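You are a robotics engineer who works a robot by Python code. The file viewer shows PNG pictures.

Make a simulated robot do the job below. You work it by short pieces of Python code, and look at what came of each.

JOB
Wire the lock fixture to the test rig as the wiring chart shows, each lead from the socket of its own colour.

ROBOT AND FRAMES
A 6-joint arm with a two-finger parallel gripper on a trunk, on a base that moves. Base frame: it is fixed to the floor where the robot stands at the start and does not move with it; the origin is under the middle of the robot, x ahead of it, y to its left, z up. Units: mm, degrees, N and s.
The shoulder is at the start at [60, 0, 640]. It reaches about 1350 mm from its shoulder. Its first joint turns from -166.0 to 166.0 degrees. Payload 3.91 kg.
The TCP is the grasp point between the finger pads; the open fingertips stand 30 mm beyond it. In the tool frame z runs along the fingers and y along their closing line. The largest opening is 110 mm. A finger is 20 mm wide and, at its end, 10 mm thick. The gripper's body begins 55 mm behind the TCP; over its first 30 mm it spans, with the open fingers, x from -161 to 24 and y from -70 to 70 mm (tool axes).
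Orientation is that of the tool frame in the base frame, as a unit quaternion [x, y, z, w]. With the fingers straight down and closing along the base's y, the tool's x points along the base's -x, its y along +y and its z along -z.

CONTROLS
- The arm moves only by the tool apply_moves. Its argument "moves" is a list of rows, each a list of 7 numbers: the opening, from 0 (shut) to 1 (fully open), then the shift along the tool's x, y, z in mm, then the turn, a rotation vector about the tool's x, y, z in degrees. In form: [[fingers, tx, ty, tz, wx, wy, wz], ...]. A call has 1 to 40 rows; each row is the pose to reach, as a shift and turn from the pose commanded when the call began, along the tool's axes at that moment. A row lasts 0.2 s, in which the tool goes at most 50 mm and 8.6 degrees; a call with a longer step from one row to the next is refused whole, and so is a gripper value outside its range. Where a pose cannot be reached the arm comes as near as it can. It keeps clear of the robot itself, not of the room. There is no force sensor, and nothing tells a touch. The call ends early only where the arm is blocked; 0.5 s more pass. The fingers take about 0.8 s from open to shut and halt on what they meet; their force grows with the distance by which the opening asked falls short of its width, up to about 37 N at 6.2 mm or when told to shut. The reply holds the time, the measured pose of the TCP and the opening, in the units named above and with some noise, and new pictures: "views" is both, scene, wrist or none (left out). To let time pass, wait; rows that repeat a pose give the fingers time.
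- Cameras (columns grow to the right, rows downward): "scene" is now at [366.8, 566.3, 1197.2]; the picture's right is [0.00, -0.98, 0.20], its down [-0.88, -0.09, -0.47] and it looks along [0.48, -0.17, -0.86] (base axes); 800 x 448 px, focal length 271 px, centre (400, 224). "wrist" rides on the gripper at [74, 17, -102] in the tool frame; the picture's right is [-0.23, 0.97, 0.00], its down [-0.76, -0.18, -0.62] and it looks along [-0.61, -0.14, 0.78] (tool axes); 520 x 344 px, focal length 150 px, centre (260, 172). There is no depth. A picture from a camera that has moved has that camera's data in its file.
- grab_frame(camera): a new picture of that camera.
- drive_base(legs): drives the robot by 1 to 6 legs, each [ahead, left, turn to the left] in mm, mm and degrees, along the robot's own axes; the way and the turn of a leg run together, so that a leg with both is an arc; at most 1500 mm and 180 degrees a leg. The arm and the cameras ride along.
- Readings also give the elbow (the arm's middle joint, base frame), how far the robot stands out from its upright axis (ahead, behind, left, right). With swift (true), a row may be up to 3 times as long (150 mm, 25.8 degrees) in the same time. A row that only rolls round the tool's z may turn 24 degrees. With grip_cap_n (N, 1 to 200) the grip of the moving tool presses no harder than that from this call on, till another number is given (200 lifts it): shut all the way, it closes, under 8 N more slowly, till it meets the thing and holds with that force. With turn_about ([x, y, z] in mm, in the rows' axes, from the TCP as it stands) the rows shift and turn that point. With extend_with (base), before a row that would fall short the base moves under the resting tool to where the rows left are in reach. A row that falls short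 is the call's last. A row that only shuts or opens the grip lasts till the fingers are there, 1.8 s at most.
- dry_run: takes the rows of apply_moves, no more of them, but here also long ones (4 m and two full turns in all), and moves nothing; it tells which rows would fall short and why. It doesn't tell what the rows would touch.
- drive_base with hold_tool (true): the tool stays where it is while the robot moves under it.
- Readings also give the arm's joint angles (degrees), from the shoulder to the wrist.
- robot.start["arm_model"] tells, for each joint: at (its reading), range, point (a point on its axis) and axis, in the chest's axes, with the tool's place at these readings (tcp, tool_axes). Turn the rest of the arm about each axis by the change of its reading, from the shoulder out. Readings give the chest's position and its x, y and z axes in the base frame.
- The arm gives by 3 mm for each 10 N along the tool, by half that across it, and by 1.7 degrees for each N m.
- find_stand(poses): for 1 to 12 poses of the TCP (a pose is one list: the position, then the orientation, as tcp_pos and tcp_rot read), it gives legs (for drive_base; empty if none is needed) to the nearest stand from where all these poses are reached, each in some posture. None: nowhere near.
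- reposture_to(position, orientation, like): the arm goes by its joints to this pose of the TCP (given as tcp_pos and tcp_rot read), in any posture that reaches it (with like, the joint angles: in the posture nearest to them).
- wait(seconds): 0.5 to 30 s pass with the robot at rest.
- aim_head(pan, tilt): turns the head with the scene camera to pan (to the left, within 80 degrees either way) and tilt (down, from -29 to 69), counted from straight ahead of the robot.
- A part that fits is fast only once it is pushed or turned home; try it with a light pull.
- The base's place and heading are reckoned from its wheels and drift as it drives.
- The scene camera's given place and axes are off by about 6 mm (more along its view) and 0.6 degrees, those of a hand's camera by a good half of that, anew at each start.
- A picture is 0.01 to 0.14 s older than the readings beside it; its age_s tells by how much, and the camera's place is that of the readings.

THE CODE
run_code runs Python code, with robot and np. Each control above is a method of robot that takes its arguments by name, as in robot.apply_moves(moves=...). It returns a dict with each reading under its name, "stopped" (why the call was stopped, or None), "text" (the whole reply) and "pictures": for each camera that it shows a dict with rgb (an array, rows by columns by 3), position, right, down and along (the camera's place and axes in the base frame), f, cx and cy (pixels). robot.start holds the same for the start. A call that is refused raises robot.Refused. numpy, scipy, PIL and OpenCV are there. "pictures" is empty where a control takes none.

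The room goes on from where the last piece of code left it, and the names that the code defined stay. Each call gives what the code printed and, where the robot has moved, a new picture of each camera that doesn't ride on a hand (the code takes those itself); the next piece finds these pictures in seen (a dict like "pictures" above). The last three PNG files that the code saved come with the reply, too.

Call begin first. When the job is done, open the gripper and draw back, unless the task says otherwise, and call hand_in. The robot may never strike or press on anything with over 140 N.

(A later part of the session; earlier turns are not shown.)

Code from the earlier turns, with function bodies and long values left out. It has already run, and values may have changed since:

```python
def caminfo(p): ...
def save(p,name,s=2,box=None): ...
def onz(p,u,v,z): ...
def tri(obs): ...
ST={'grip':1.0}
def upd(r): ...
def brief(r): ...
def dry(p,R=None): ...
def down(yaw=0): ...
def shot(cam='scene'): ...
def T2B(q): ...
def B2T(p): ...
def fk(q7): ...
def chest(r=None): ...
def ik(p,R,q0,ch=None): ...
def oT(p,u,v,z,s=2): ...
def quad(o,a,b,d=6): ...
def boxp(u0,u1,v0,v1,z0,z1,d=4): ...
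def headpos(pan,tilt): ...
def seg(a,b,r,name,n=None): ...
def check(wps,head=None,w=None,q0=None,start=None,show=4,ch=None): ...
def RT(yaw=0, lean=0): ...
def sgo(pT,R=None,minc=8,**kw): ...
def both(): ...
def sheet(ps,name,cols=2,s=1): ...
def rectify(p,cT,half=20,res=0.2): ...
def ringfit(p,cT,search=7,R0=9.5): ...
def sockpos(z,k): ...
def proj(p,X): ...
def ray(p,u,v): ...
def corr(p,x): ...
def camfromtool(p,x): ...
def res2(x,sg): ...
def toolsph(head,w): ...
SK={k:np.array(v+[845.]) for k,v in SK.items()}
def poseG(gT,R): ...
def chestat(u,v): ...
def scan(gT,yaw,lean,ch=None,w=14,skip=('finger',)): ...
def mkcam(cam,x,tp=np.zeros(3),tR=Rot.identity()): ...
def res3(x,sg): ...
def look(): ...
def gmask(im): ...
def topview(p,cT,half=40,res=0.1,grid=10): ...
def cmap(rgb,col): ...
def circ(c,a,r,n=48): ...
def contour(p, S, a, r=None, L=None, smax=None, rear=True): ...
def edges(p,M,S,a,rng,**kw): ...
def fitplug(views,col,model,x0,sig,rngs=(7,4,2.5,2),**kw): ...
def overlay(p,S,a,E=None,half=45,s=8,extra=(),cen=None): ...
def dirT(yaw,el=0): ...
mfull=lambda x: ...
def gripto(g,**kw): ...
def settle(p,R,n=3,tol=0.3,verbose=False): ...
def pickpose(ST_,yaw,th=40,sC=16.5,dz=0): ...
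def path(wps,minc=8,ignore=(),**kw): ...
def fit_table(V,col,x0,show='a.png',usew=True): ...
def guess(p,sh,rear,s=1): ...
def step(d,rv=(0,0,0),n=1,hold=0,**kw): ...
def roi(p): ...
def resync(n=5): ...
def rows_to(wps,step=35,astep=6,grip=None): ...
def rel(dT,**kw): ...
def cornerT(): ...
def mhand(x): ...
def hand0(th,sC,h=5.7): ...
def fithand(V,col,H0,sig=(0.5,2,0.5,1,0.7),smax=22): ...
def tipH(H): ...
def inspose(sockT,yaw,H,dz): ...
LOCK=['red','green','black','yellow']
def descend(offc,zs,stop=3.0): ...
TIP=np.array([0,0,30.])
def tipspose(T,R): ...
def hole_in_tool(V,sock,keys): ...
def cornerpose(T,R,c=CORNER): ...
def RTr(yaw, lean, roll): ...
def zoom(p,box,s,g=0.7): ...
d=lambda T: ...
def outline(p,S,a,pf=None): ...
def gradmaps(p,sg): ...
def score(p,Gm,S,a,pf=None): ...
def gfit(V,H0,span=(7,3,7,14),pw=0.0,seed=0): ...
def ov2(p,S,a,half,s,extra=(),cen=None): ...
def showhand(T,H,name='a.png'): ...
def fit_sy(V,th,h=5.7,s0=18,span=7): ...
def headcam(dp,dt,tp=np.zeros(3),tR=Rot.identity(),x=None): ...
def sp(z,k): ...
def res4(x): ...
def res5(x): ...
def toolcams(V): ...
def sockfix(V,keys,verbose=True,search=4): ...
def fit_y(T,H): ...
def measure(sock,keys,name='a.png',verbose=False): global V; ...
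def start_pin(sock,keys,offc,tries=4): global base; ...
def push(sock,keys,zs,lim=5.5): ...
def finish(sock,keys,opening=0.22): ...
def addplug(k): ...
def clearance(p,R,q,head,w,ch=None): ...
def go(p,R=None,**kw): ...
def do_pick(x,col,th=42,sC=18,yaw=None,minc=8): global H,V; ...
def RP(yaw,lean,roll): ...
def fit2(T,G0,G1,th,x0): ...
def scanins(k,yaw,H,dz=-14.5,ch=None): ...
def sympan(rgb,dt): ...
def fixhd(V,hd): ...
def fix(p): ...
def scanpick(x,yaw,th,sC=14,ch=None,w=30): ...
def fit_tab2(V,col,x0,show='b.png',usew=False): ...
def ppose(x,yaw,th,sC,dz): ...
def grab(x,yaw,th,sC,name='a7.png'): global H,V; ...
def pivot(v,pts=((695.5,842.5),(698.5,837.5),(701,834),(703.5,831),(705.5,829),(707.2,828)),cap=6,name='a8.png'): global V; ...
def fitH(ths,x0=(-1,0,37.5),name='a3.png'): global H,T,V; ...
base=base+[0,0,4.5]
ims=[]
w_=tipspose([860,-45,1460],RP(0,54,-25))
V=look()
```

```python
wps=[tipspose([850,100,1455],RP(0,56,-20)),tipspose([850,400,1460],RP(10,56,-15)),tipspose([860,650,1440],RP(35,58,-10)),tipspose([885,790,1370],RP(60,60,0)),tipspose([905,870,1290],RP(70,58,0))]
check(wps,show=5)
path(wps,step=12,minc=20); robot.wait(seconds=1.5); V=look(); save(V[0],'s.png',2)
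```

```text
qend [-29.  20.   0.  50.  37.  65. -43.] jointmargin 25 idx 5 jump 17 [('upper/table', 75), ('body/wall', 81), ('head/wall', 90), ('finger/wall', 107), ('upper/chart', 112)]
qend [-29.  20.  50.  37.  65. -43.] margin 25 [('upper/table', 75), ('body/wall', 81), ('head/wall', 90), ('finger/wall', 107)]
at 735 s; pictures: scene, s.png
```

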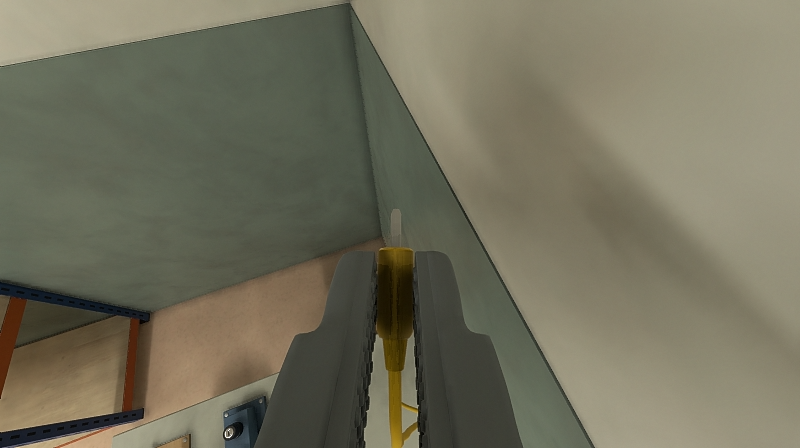

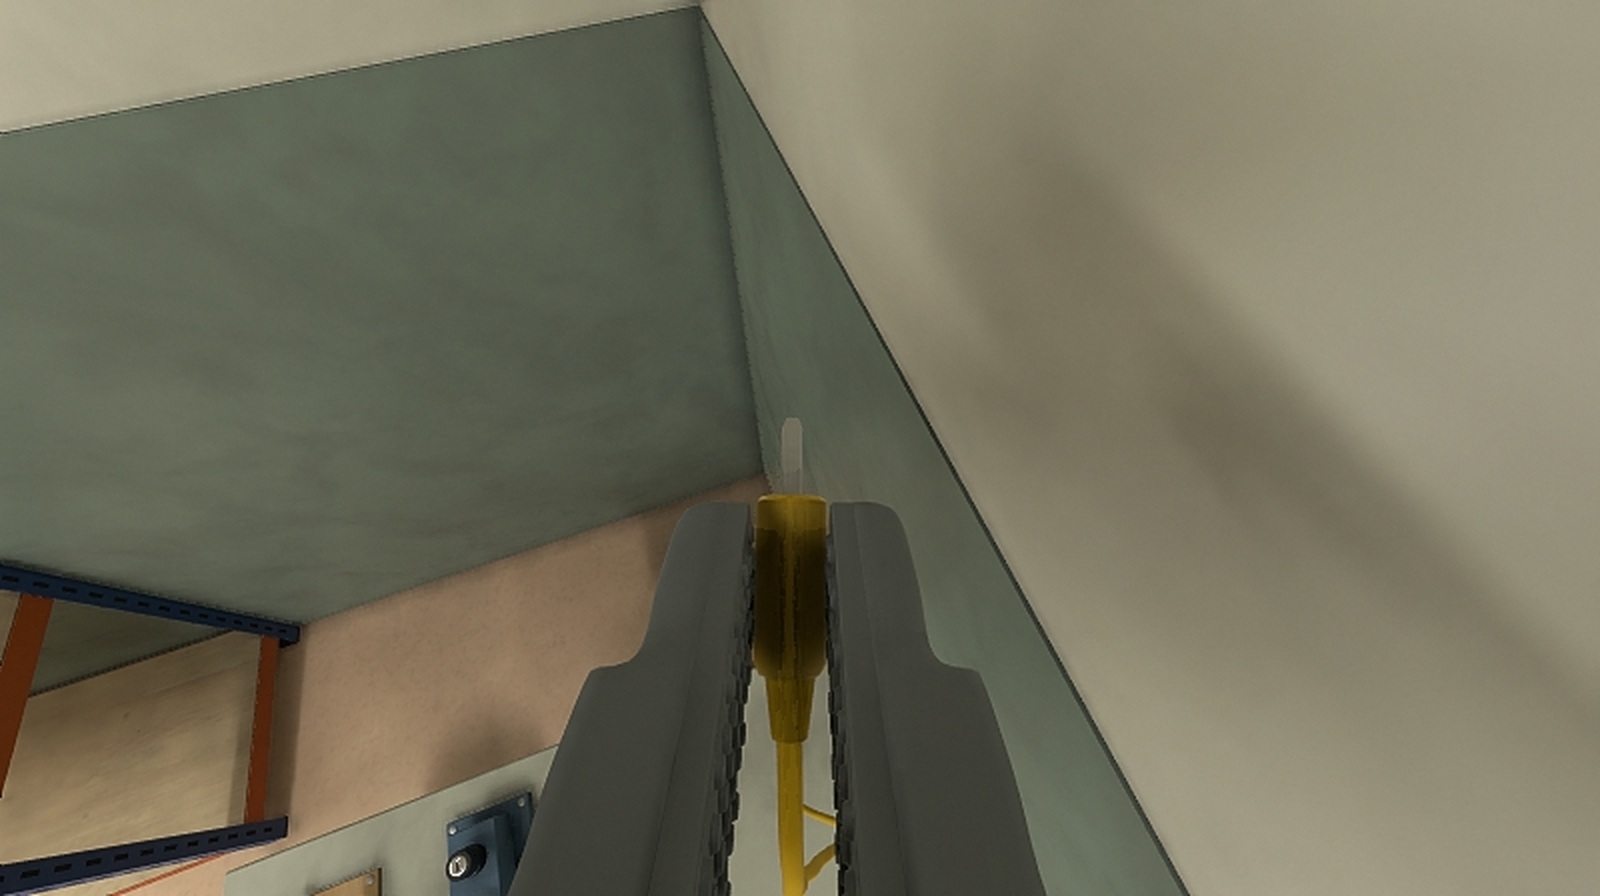

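```python
path([tipspose([900,870,1275],RP(75,50,25))],step=8,minc=20); robot.wait(seconds=2); V=look(); save(V[0],'s.png',2)
```

```text
qend [-32.  16.  55.  22.  58. -57.] margin 49 [('upper/table', 79), ('body/wall', 87), ('head/wall', 100), ('finger/wall', 110)]
at 740 s; pictures: scene, s.png
```

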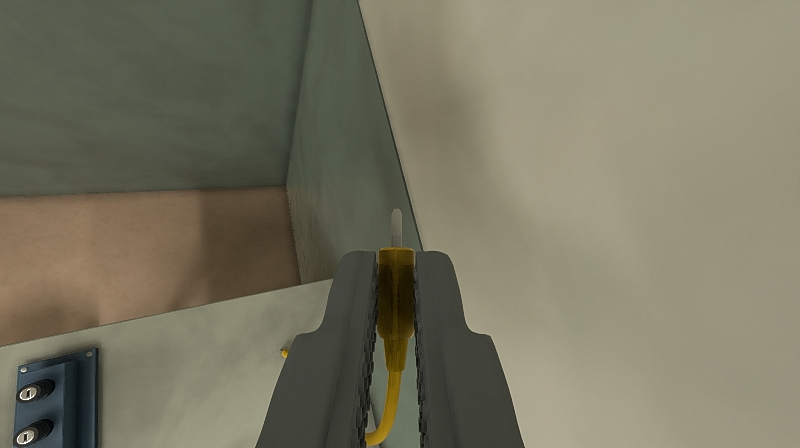

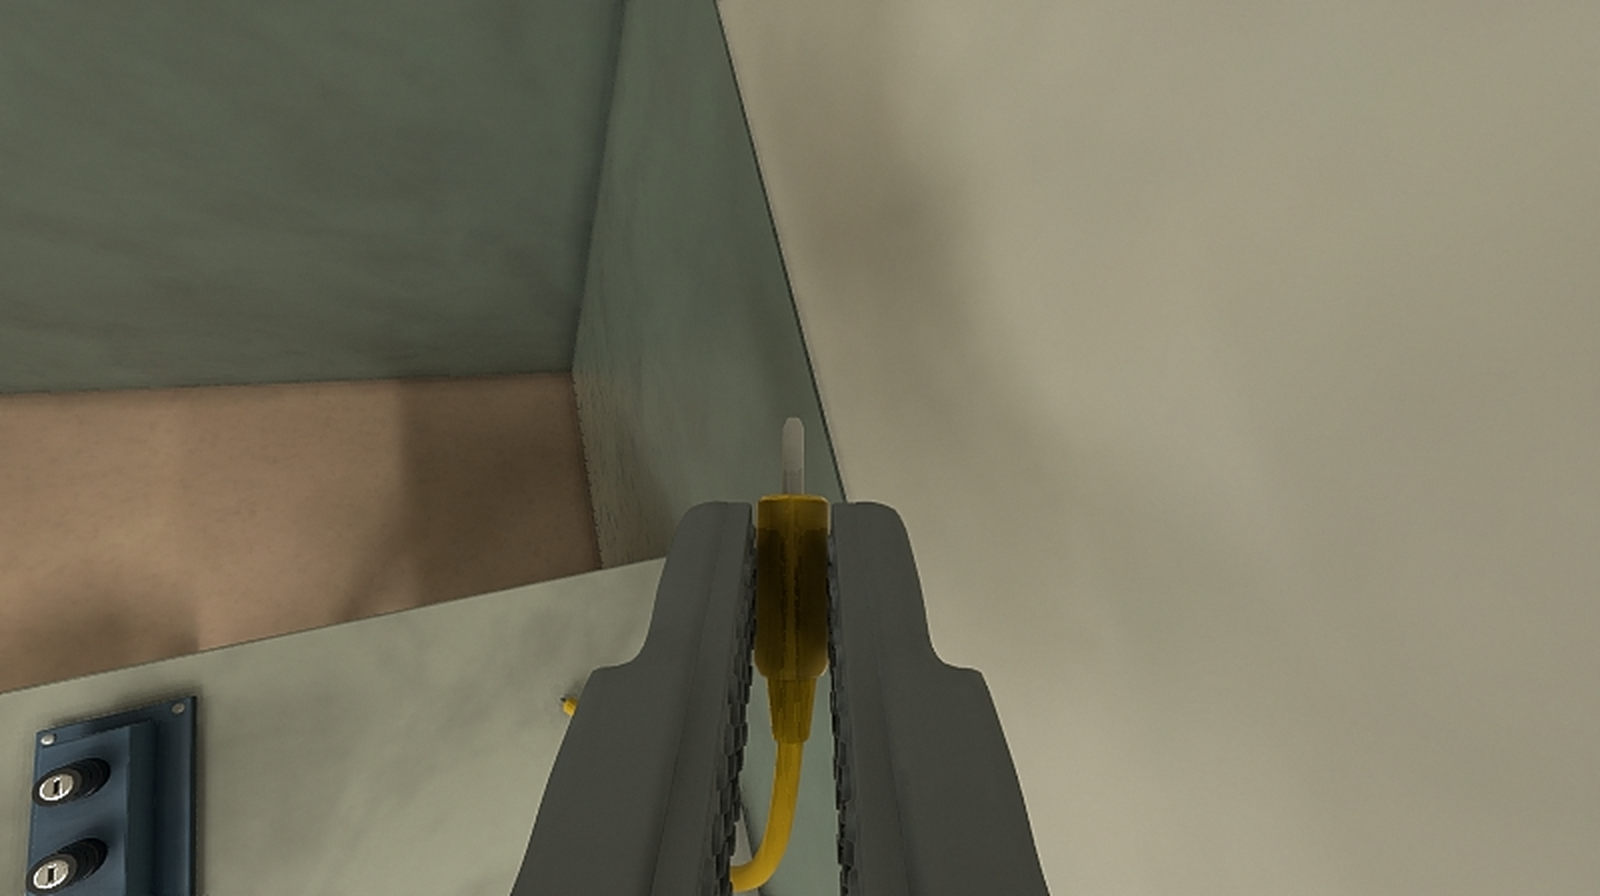

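```python
print(oT(V[0],563,698,800,2))
ims=[]
for w_ in [tipspose([875,800,1235],RP(85,40,10)),tipspose([840,720,1185],RP(100,25,0)),tipspose([800,640,1120],RP(115,5,0))]:
    path([w_],step=8,minc=20); V=look(); ims.append(V[0])
sheet(ims+[V[1]],'a5.png')
```

```text
[879.17 809.31 800.  ]
qend [-27.  17.  54.  29.  79. -60.] margin 36 [('upper/table', 84), ('body/wall', 100), ('finger/wall', 120), ('upper/chart', 123)]
qend [-24.  17.  55.  25. 100. -70.] margin 15 [('upper/table', 80), ('body/wall', 102), ('wrist/wall', 118), ('upper/chart', 118)]
qend [-25.  11.  69.   5. 100. -89.] margin 14 [('upper/table', 86), ('body/wall', 113), ('upper/chart', 126), ('wrist/wall', 129)]
at 751 s; pictures: scene, a5.png
```

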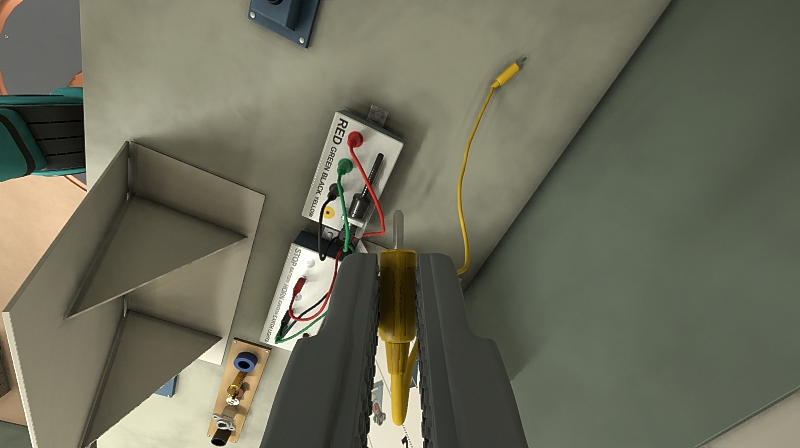

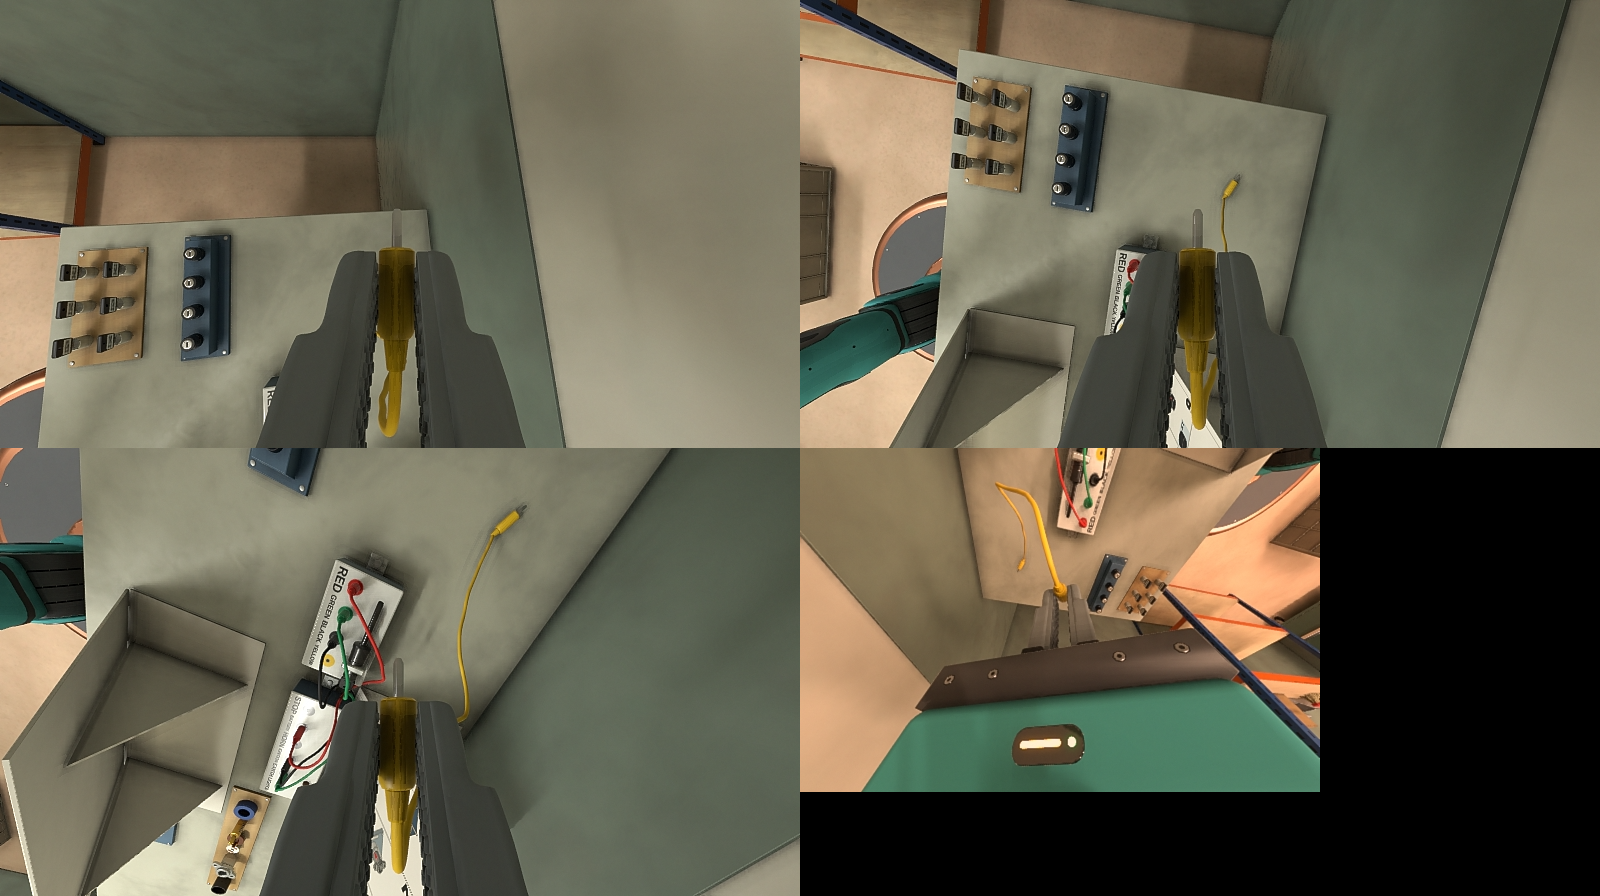

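```python
print(oT(V[0],517,66,805,1),oT(V[0],497,84,805,1))
H=np.array([-5.74,0.12,36.86,45,0])
def tipat(T,yaw,H,lean=None):
    R=RT(yaw,-H[3] if lean is None else lean); return T2B(T)-R.apply(tipH(H)),R
wps=[tipspose([750,590,1020],RT(135,-18)),tipat([700,545,925],148,H,-38),tipat([705,520,872],150,H)]
check(wps+[tipat([749.5,509.4,858],152,H)],show=6)
path(wps,step=10,minc=15); V=look(); save(V[1],'w.png',2)
```

```text
[891.48 772.97 805.  ] [880.42 746.19 805.  ]
qend [-32.  -7.   0. 122. -51.  52. -92.] jointmargin 18 idx 5 jump 6 [('finger/plug_black', 11), ('finger/lock', 14), ('finger/lockbox', 31), ('body/chart', 32), ('wcam/chart', 33), ('finger/plug_green', 44)]
qend [-36. -10. 123. -50.  58. -89.] margin 18 [('body/chart', 32), ('wcam/chart', 33), ('finger/plug_black', 38), ('finger/lockbox', 47)]
at 760 s; pictures: scene, w.png
```

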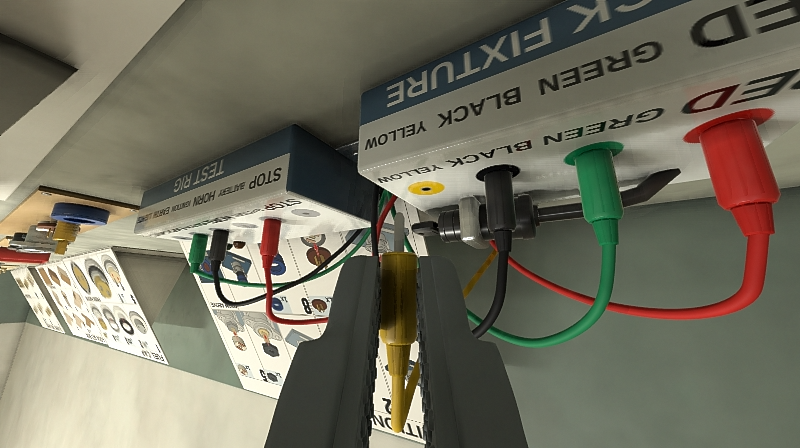

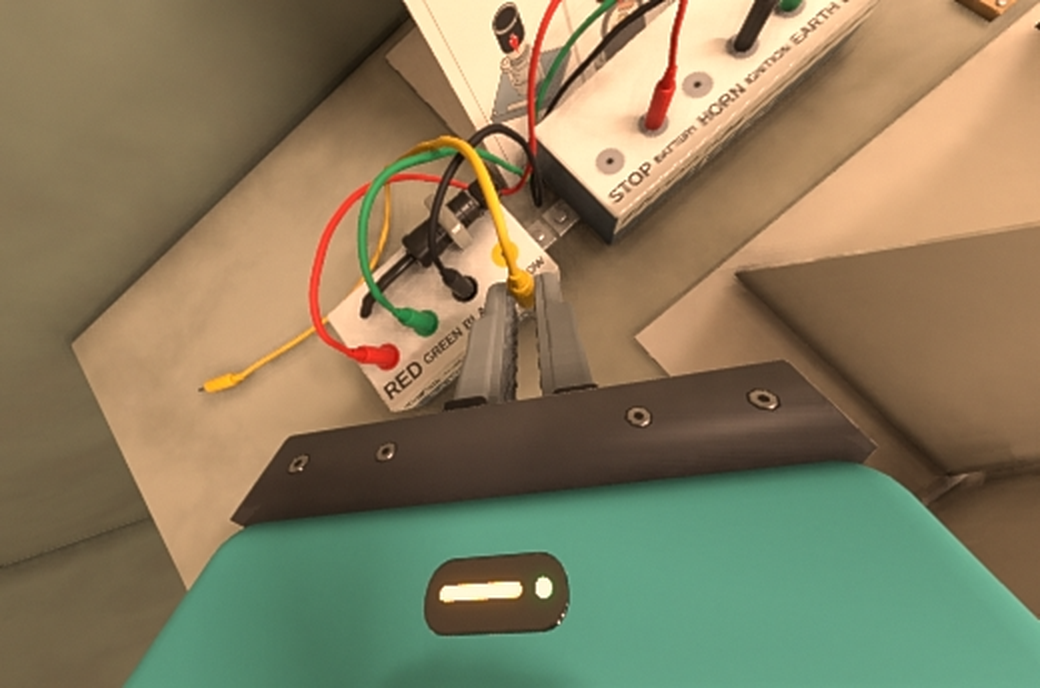

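```python
for yaw in (152,156,160):
    check([inspose(SK['yellow'],yaw,H,14),inspose(SK['yellow'],yaw,H,-14.5)],w=19,show=6)
path([tipat([730,512,862],155,H),inspose(SK['yellow'],156,H,12)],step=6)
fitH(range(38,52,2),x0=(-5.5,0,37))
```

```text
qend [-32.  -6.   0. 124. -53.  50. -89.] jointmargin 23 idx 3 jump 3 [('finger/lockbox', 3), ('finger/plug_black', 5), ('finger/lock', 11), ('body/chart', 33), ('head/lockbox', 35), ('finger/plug_green', 35)]
qend [-31.  -7.   0. 125. -53.  47. -92.] jointmargin 22 idx 3 jump 5 [('finger/lockbox', 3), ('finger/plug_black', 6), ('finger/lock', 12), ('body/chart', 29), ('fore/chart', 38), ('finger/plug_green', 38)]
qend [-30.  -8.   0. 125. -53.  43. -96.] jointmargin 22 idx 3 jump 6 [('finger/lockbox', 3), ('finger/plug_black', 7), ('finger/lock', 13), ('body/chart', 26), ('fore/chart', 30), ('wrist/chart', 36)]
qend [-31.  -8. 123. -51.  49. -95.] margin 24 [('finger/plug_black', 12), ('finger/lock', 14), ('body/chart', 27), ('finger/lockbox', 30)]
38 [-2.78  0.2  38.66] 44.4 28.6 15.8 [-11.77   0.2   50.17]
40 [-4.49  0.35 37.51] 45.2 28.9 16.2 [-13.87   0.35  48.69]
42 [-4.38  0.23 37.59] 46.0 29.7 16.3 [-14.15   0.23  48.44]
44 [-4.47  0.21 37.52] 45.9 30.4 15.5 [-14.62   0.21  48.02]
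46 [-4.55  0.27 37.4 ] 45.9 30.7 15.3 [-15.05   0.27  47.54]
48 [-5.12  0.26 36.78] 45.0 29.7 15.3 [-15.97   0.26  46.55]
50 [-5.76  0.31 36.27] 43.6 28.9 14.7 [-16.94   0.31  45.65]
H [-4.38  0.23 37.59 42.    0.  ]
at 764 s; pictures: scene, a3.png
```

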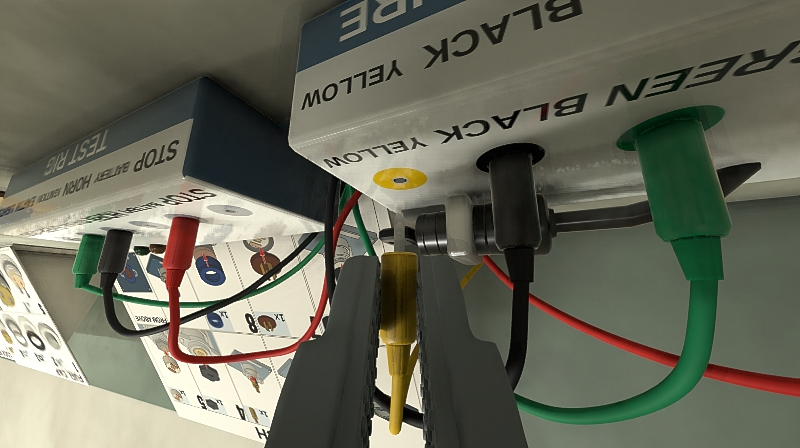

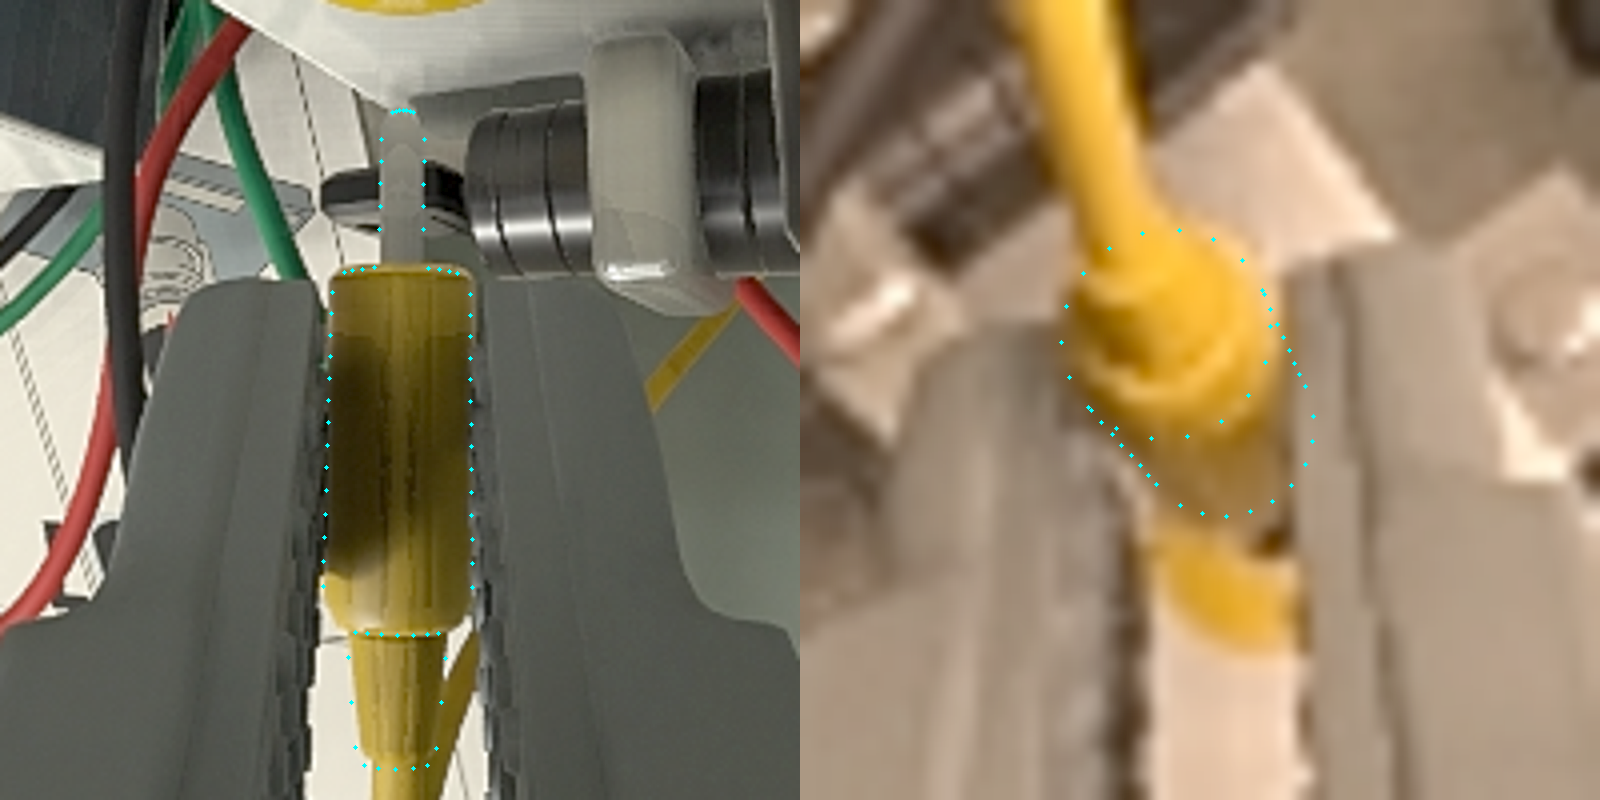

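```python
H=np.array([-4.8,0.2,37.3,44.5,0])
go(*inspose(SK['yellow'],156,H,8),step=4)
off,offc=measure('yellow',LOCK,'a4.png',True)
ok=start_pin('yellow',LOCK,offc,tries=2); print(ok)
```

```text
scene green [1.03 0.31] r 9.55 inl 0.79
   scene black [1.31 0.13] r 9.63 inl 0.79
   scene yellow [ 1.52 -0.46] r 9.65 inl 0.99
   wrist green [0.57 0.95] r 9.63 inl 0.72
  fix [-0.48 -0.52 -0.41  0.1   0.02  0.    0.11 -0.02] n 4 rms 0.3607403927182407
tip-hole [0.52 0.42 7.59] cmd [0.24 0.19 7.59] axis [ 0.  0. -1.] rings (3, 1) y 0.00 hd [-0.46  0.04]
tip-hole [ 0.14 -0.56  2.91] cmd [ 0.12 -0.3   2.59] axis [ 0.  0. -1.] rings (3, 1) y -0.10 hd [-0.45 -0.  ]
err [ 0.13 -0.04  1.99] tip-hole [ 0.03 -0.17 -1.49] cmd [-0.06 -0.19 -2.19] axis [ 0.01 -0.   -1.  ] rings (3, 1) y -0.10 hd [-0.45  0.02]
err [-0.82 -1.46  2.69] tip-hole [-0.78 -0.09 -0.86] cmd [-0.49  0.42 -1.8 ] axis [ 0.01 -0.   -1.  ] rings (3, 1) y -0.10 hd [-0.44  0.02]
False
at 772 s; pictures: scene, a4.png, a.png
```

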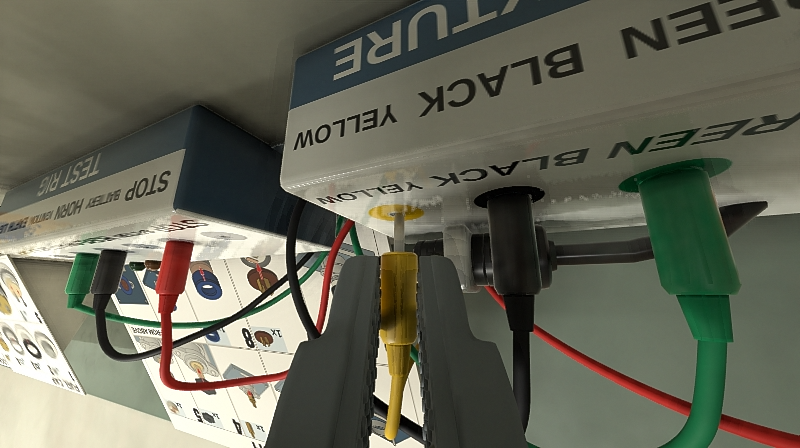

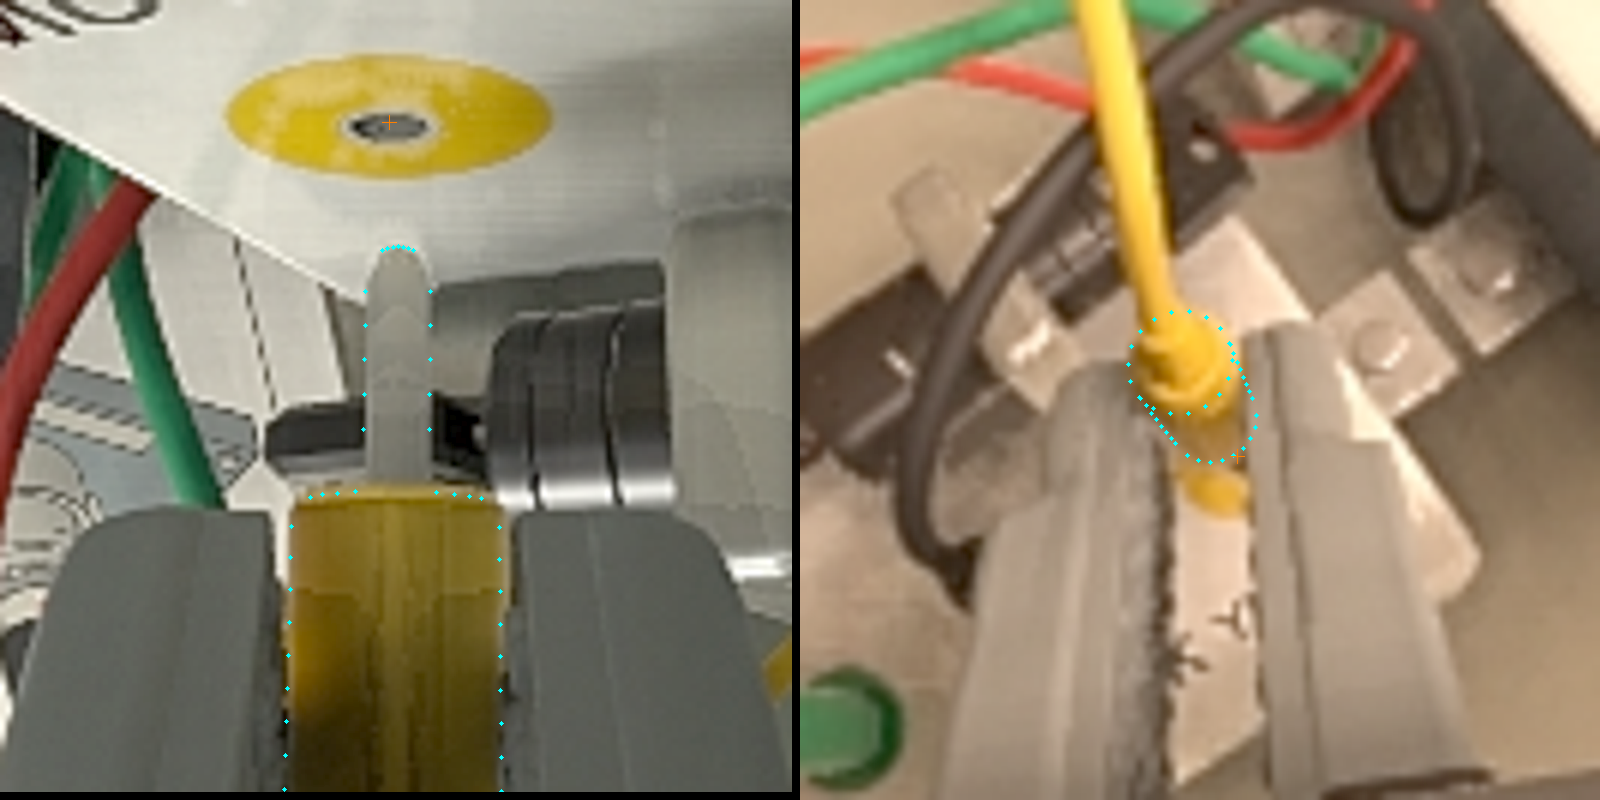

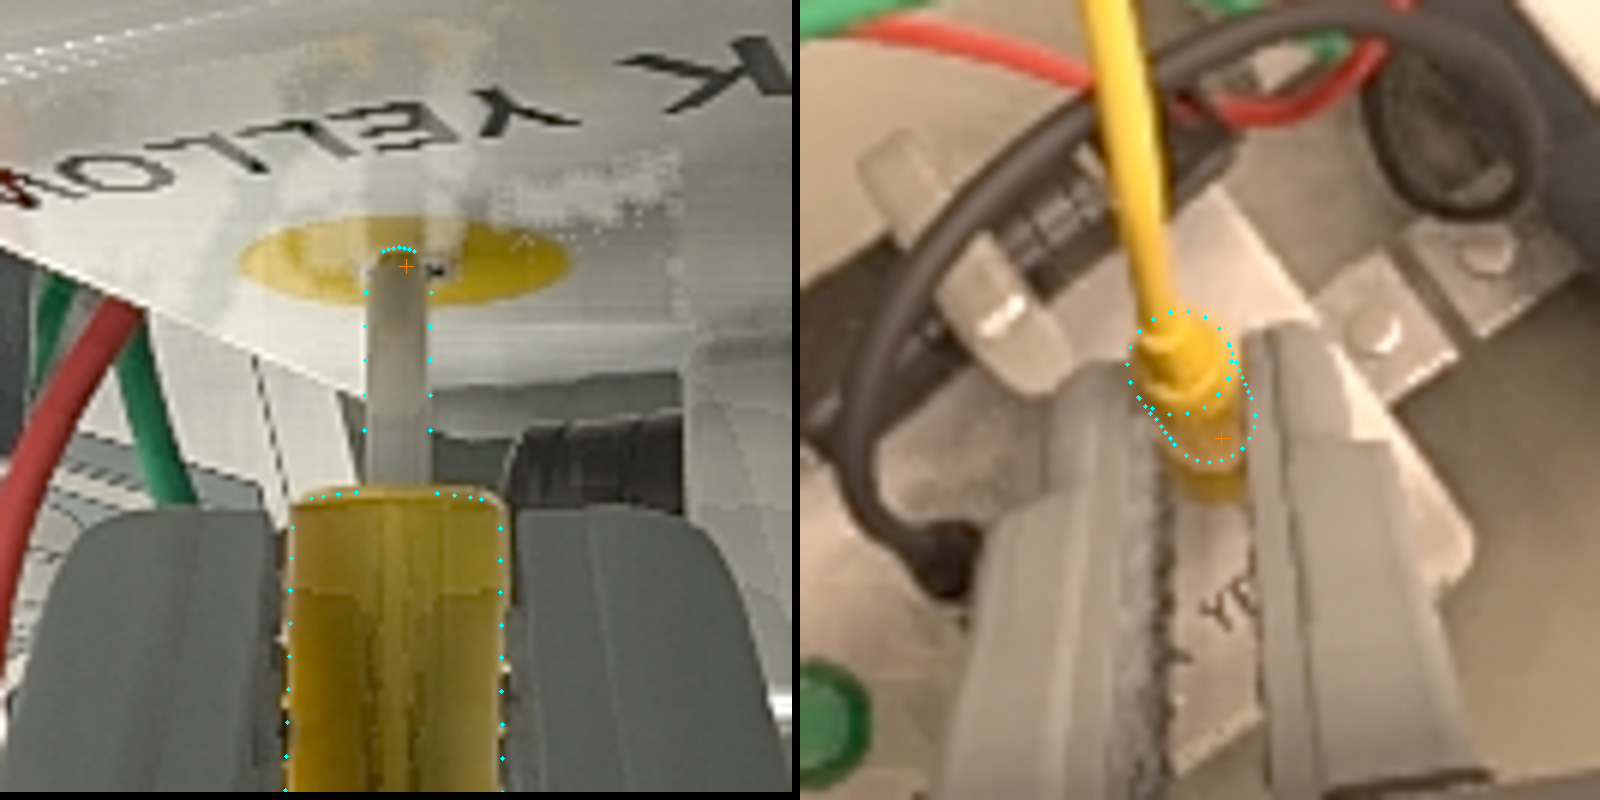

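```python
t=np.radians(H[3]); H[:3]+=1.6*np.array([-np.cos(t),0,-np.sin(t)])-0.4*np.array([-np.sin(t),0,np.cos(t)]); print(H)
go(base+[0,0,4],blend=0)
off,offc=measure('yellow',LOCK,None)
ok=start_pin('yellow',LOCK,offc,tries=2); print(ok)
```

```text
[-5.66  0.2  35.89 44.5   0.  ]
tip-hole [-0.78  1.38  3.85] cmd [-1.05  1.38  3.96] axis [ 0.  0. -1.] rings (3, 1) y -0.05 hd [-0.43  0.04]
tip-hole [-0.21 -0.45  2.27] cmd [-0.21 -0.36  2.4 ] axis [ 0. -0. -1.] rings (3, 1) y -0.05 hd [-0.42  0.02]
err [-0.    0.38 -0.45] tip-hole [ 0.07  0.03 -3.94] cmd [ 0.07 -0.11 -3.75] axis [ 0. -0. -1.] rings (3, 1) y 0.05 hd [-0.45  0.07]
True
at 776 s; pictures: scene, a.png
```

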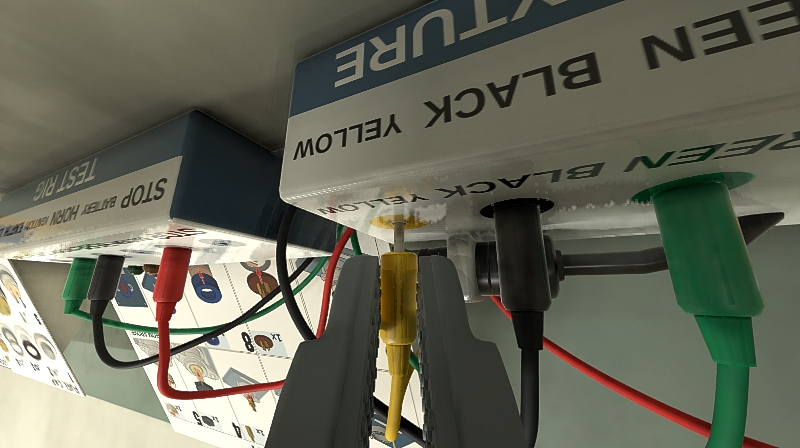

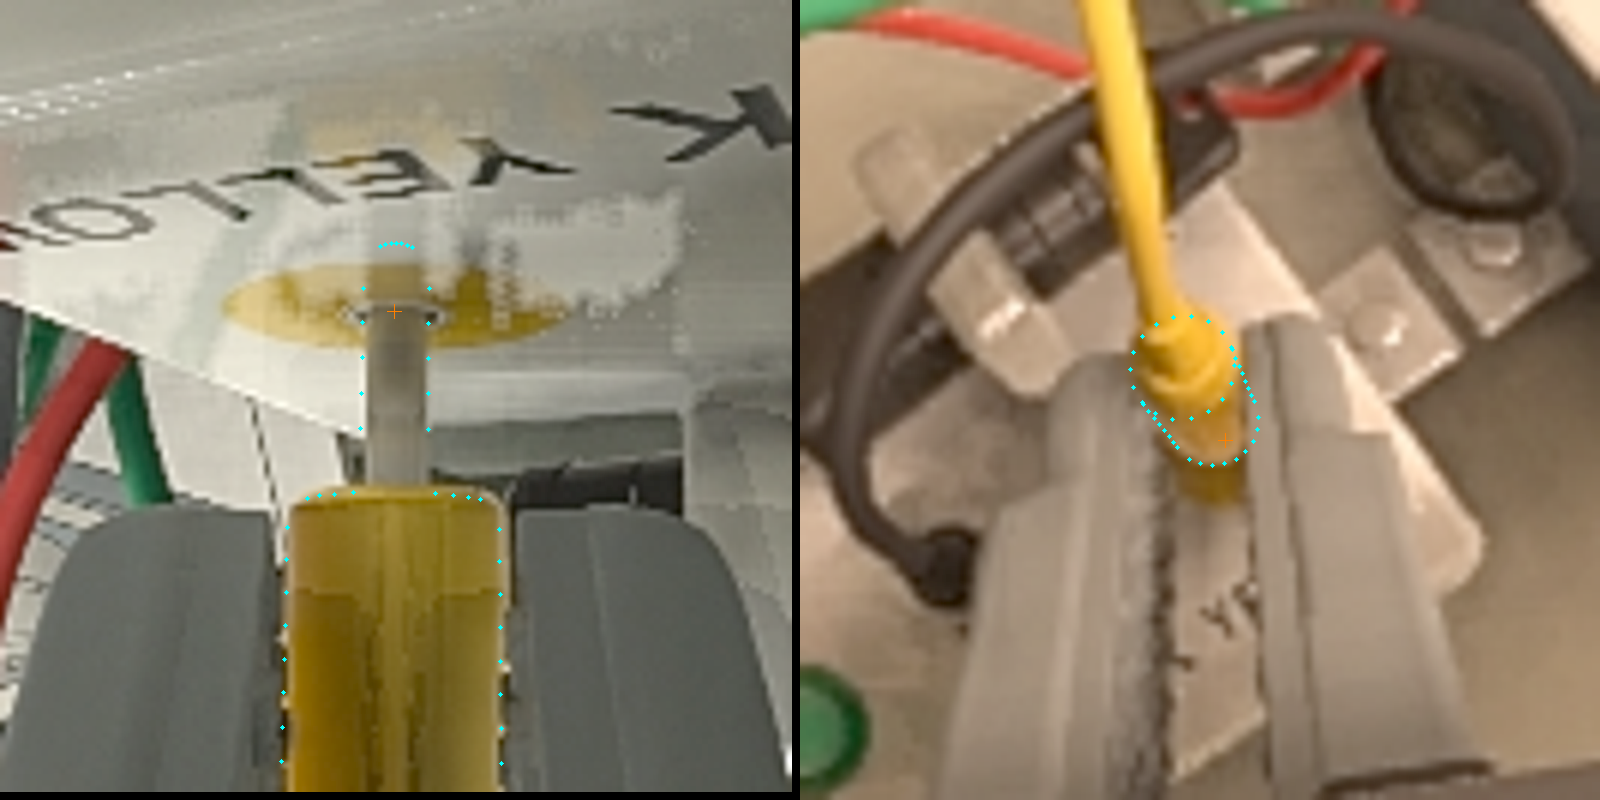

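```python
push('yellow',LOCK,(-8,-13,-17,-19.5,-21))
```

```text
z -8 err [-0.33  0.22  1.15] tip-hole [-0.22 -0.16 -7.15] cmd [-0.07 -0.24 -7.52] axis [ 0.01 -0.   -1.  ] rings (2, 1) y 0.20 hd [-0.5 -0. ]
z -13 err [-0.37 -0.08  3.05] tip-hole [-0.39 -0.08 -9.41] cmd [ -0.26  -0.05 -10.44] axis [ 0.01 -0.   -1.  ] rings (2, 1) y 0.15 hd [-0.5   0.01]
z -17 err [-0.08 -0.21  2.85] tip-hole [ -0.38   0.12 -13.63] cmd [ -0.36   0.2  -14.63] axis [ 0.01 -0.   -1.  ] rings (1, 1) y 0.10 hd [-0.49  0.02]
z -19.5 err [-0.18 -0.2   5.25] tip-hole [ -0.22   0.09 -13.59] cmd [ -0.12   0.15 -15.43] axis [ 0.01 -0.01 -1.  ] rings (1, 1) y 0.10 hd [-0.48  0.02]
z -21 err [-0.38 -0.17  6.55] tip-hole [ -0.44   0.11 -13.71] cmd [ -0.31   0.13 -16.  ] axis [ 0.02 -0.01 -1.  ] rings (1, 1) y 0.10 hd [-0.48  0.02]
at 782 s; pictures: scene, a.png
```

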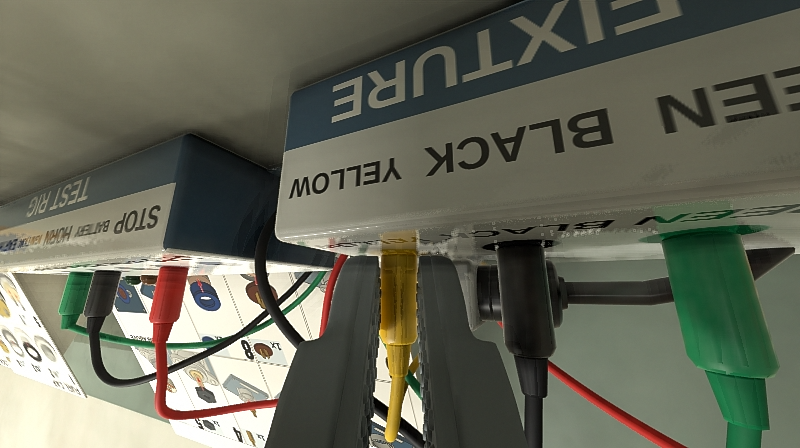

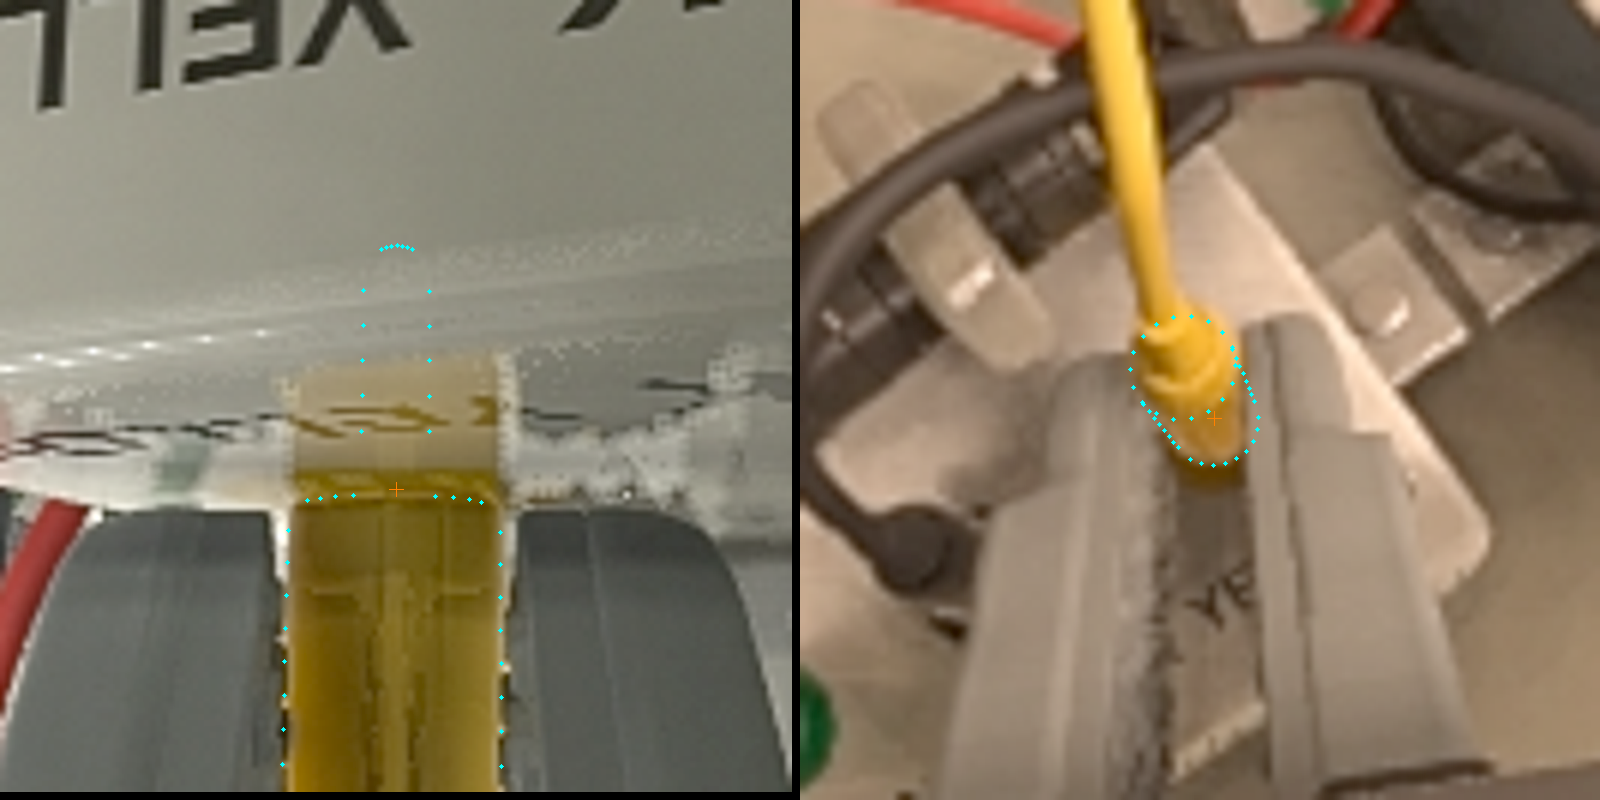

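```python
finish('yellow',LOCK,0.16)
go(ST['cp']+ST['cR'].apply([0,0,-22])+[0,0,0],step=5,blend=0)
V=look(); save(V[0],'s.png',3,(250,100,800,400)); addplug('yellow')
```

```text
pull [ 0.21 -0.25 -0.95] tip-hole [ -0.5    0.05 -13.5 ] cmd [ -0.57   0.14 -13.17] axis [-0. -0. -1.] rings (1, 1) y 0.15 hd [-0.5   0.03]
press [-0.1  -0.31  4.35] tip-hole [ -0.41   0.12 -13.61] cmd [ -0.35   0.19 -15.13] axis [ 0.01 -0.   -1.  ] rings (1, 1) y 0.10 hd [-0.49  0.02]
at 787 s; pictures: scene, s.png
```

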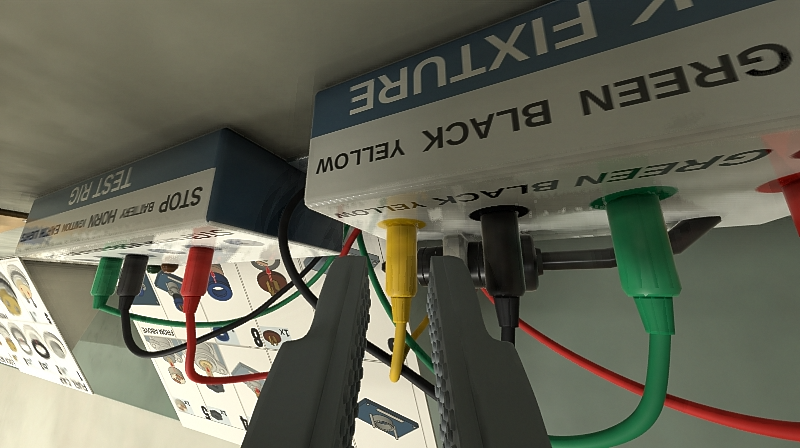

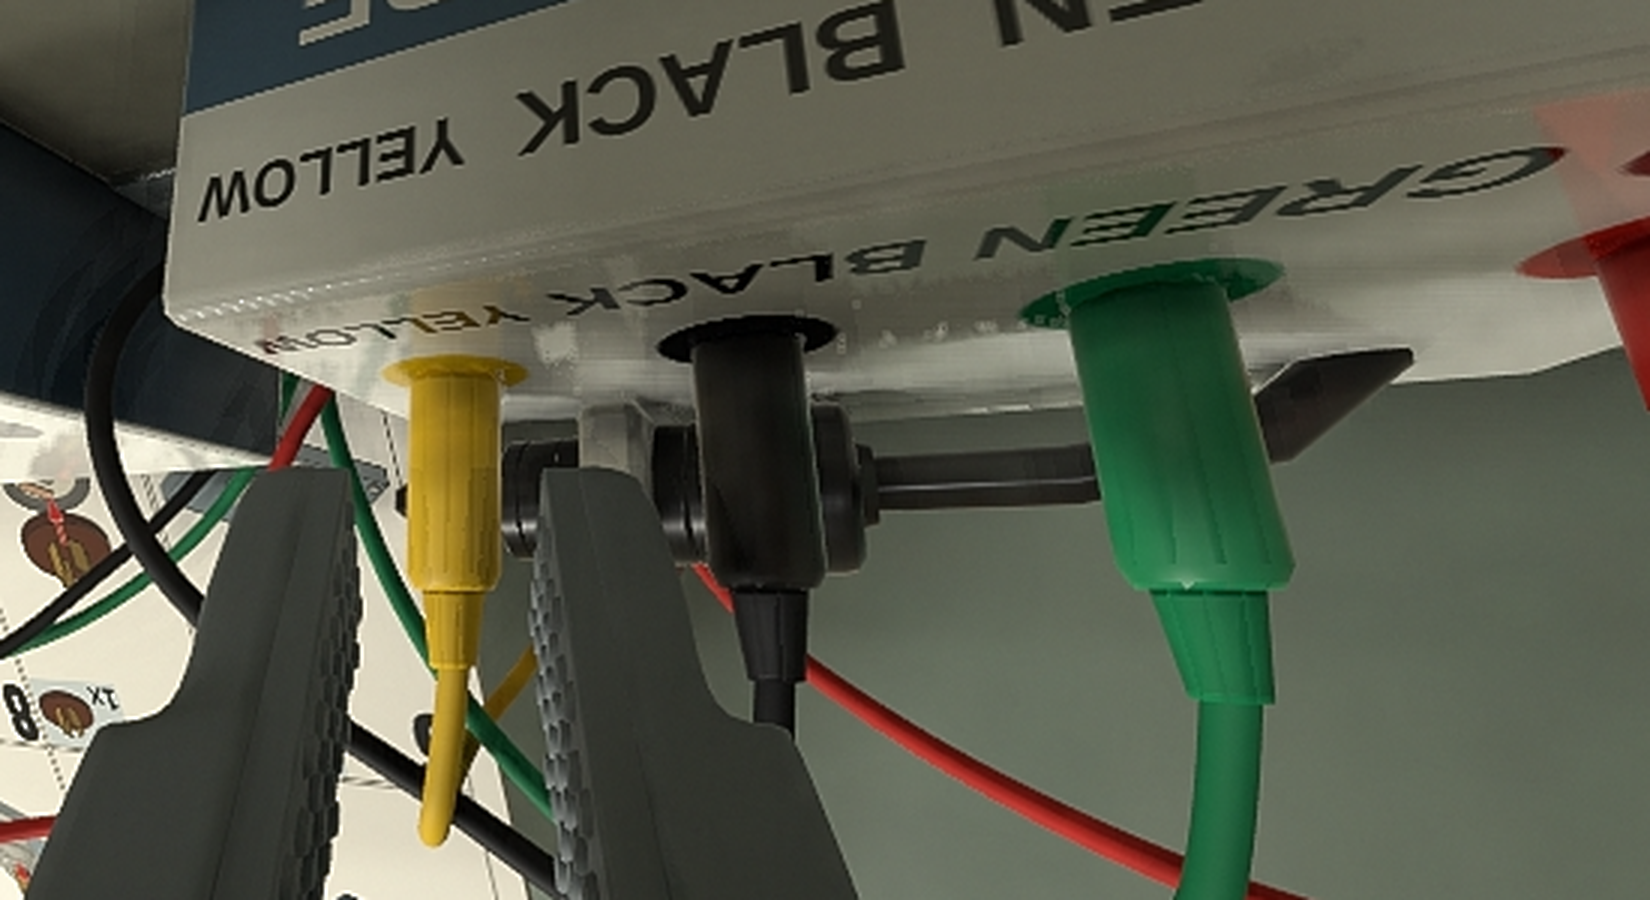

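```python
wps=[tipspose([705,515,885],RT(155,-42)),tipspose([695,560,970],RT(145,-25)),tipspose([780,680,1010],RT(110,0)),tipspose([850,740,990],RT(85,12))]
path(wps,step=18,minc=4)
V=look(); save(V[0],'s.png',2); save(V[1],'w.png',2)
```

```text
qend [-29.  16.  77.  10.  81. -57.] margin 23 [('body/chart', 17), ('finger/plug_yellow', 18), ('finger/plug_black', 19), ('finger/lockbox', 26)]
at 794 s; pictures: scene, s.png, w.png
```

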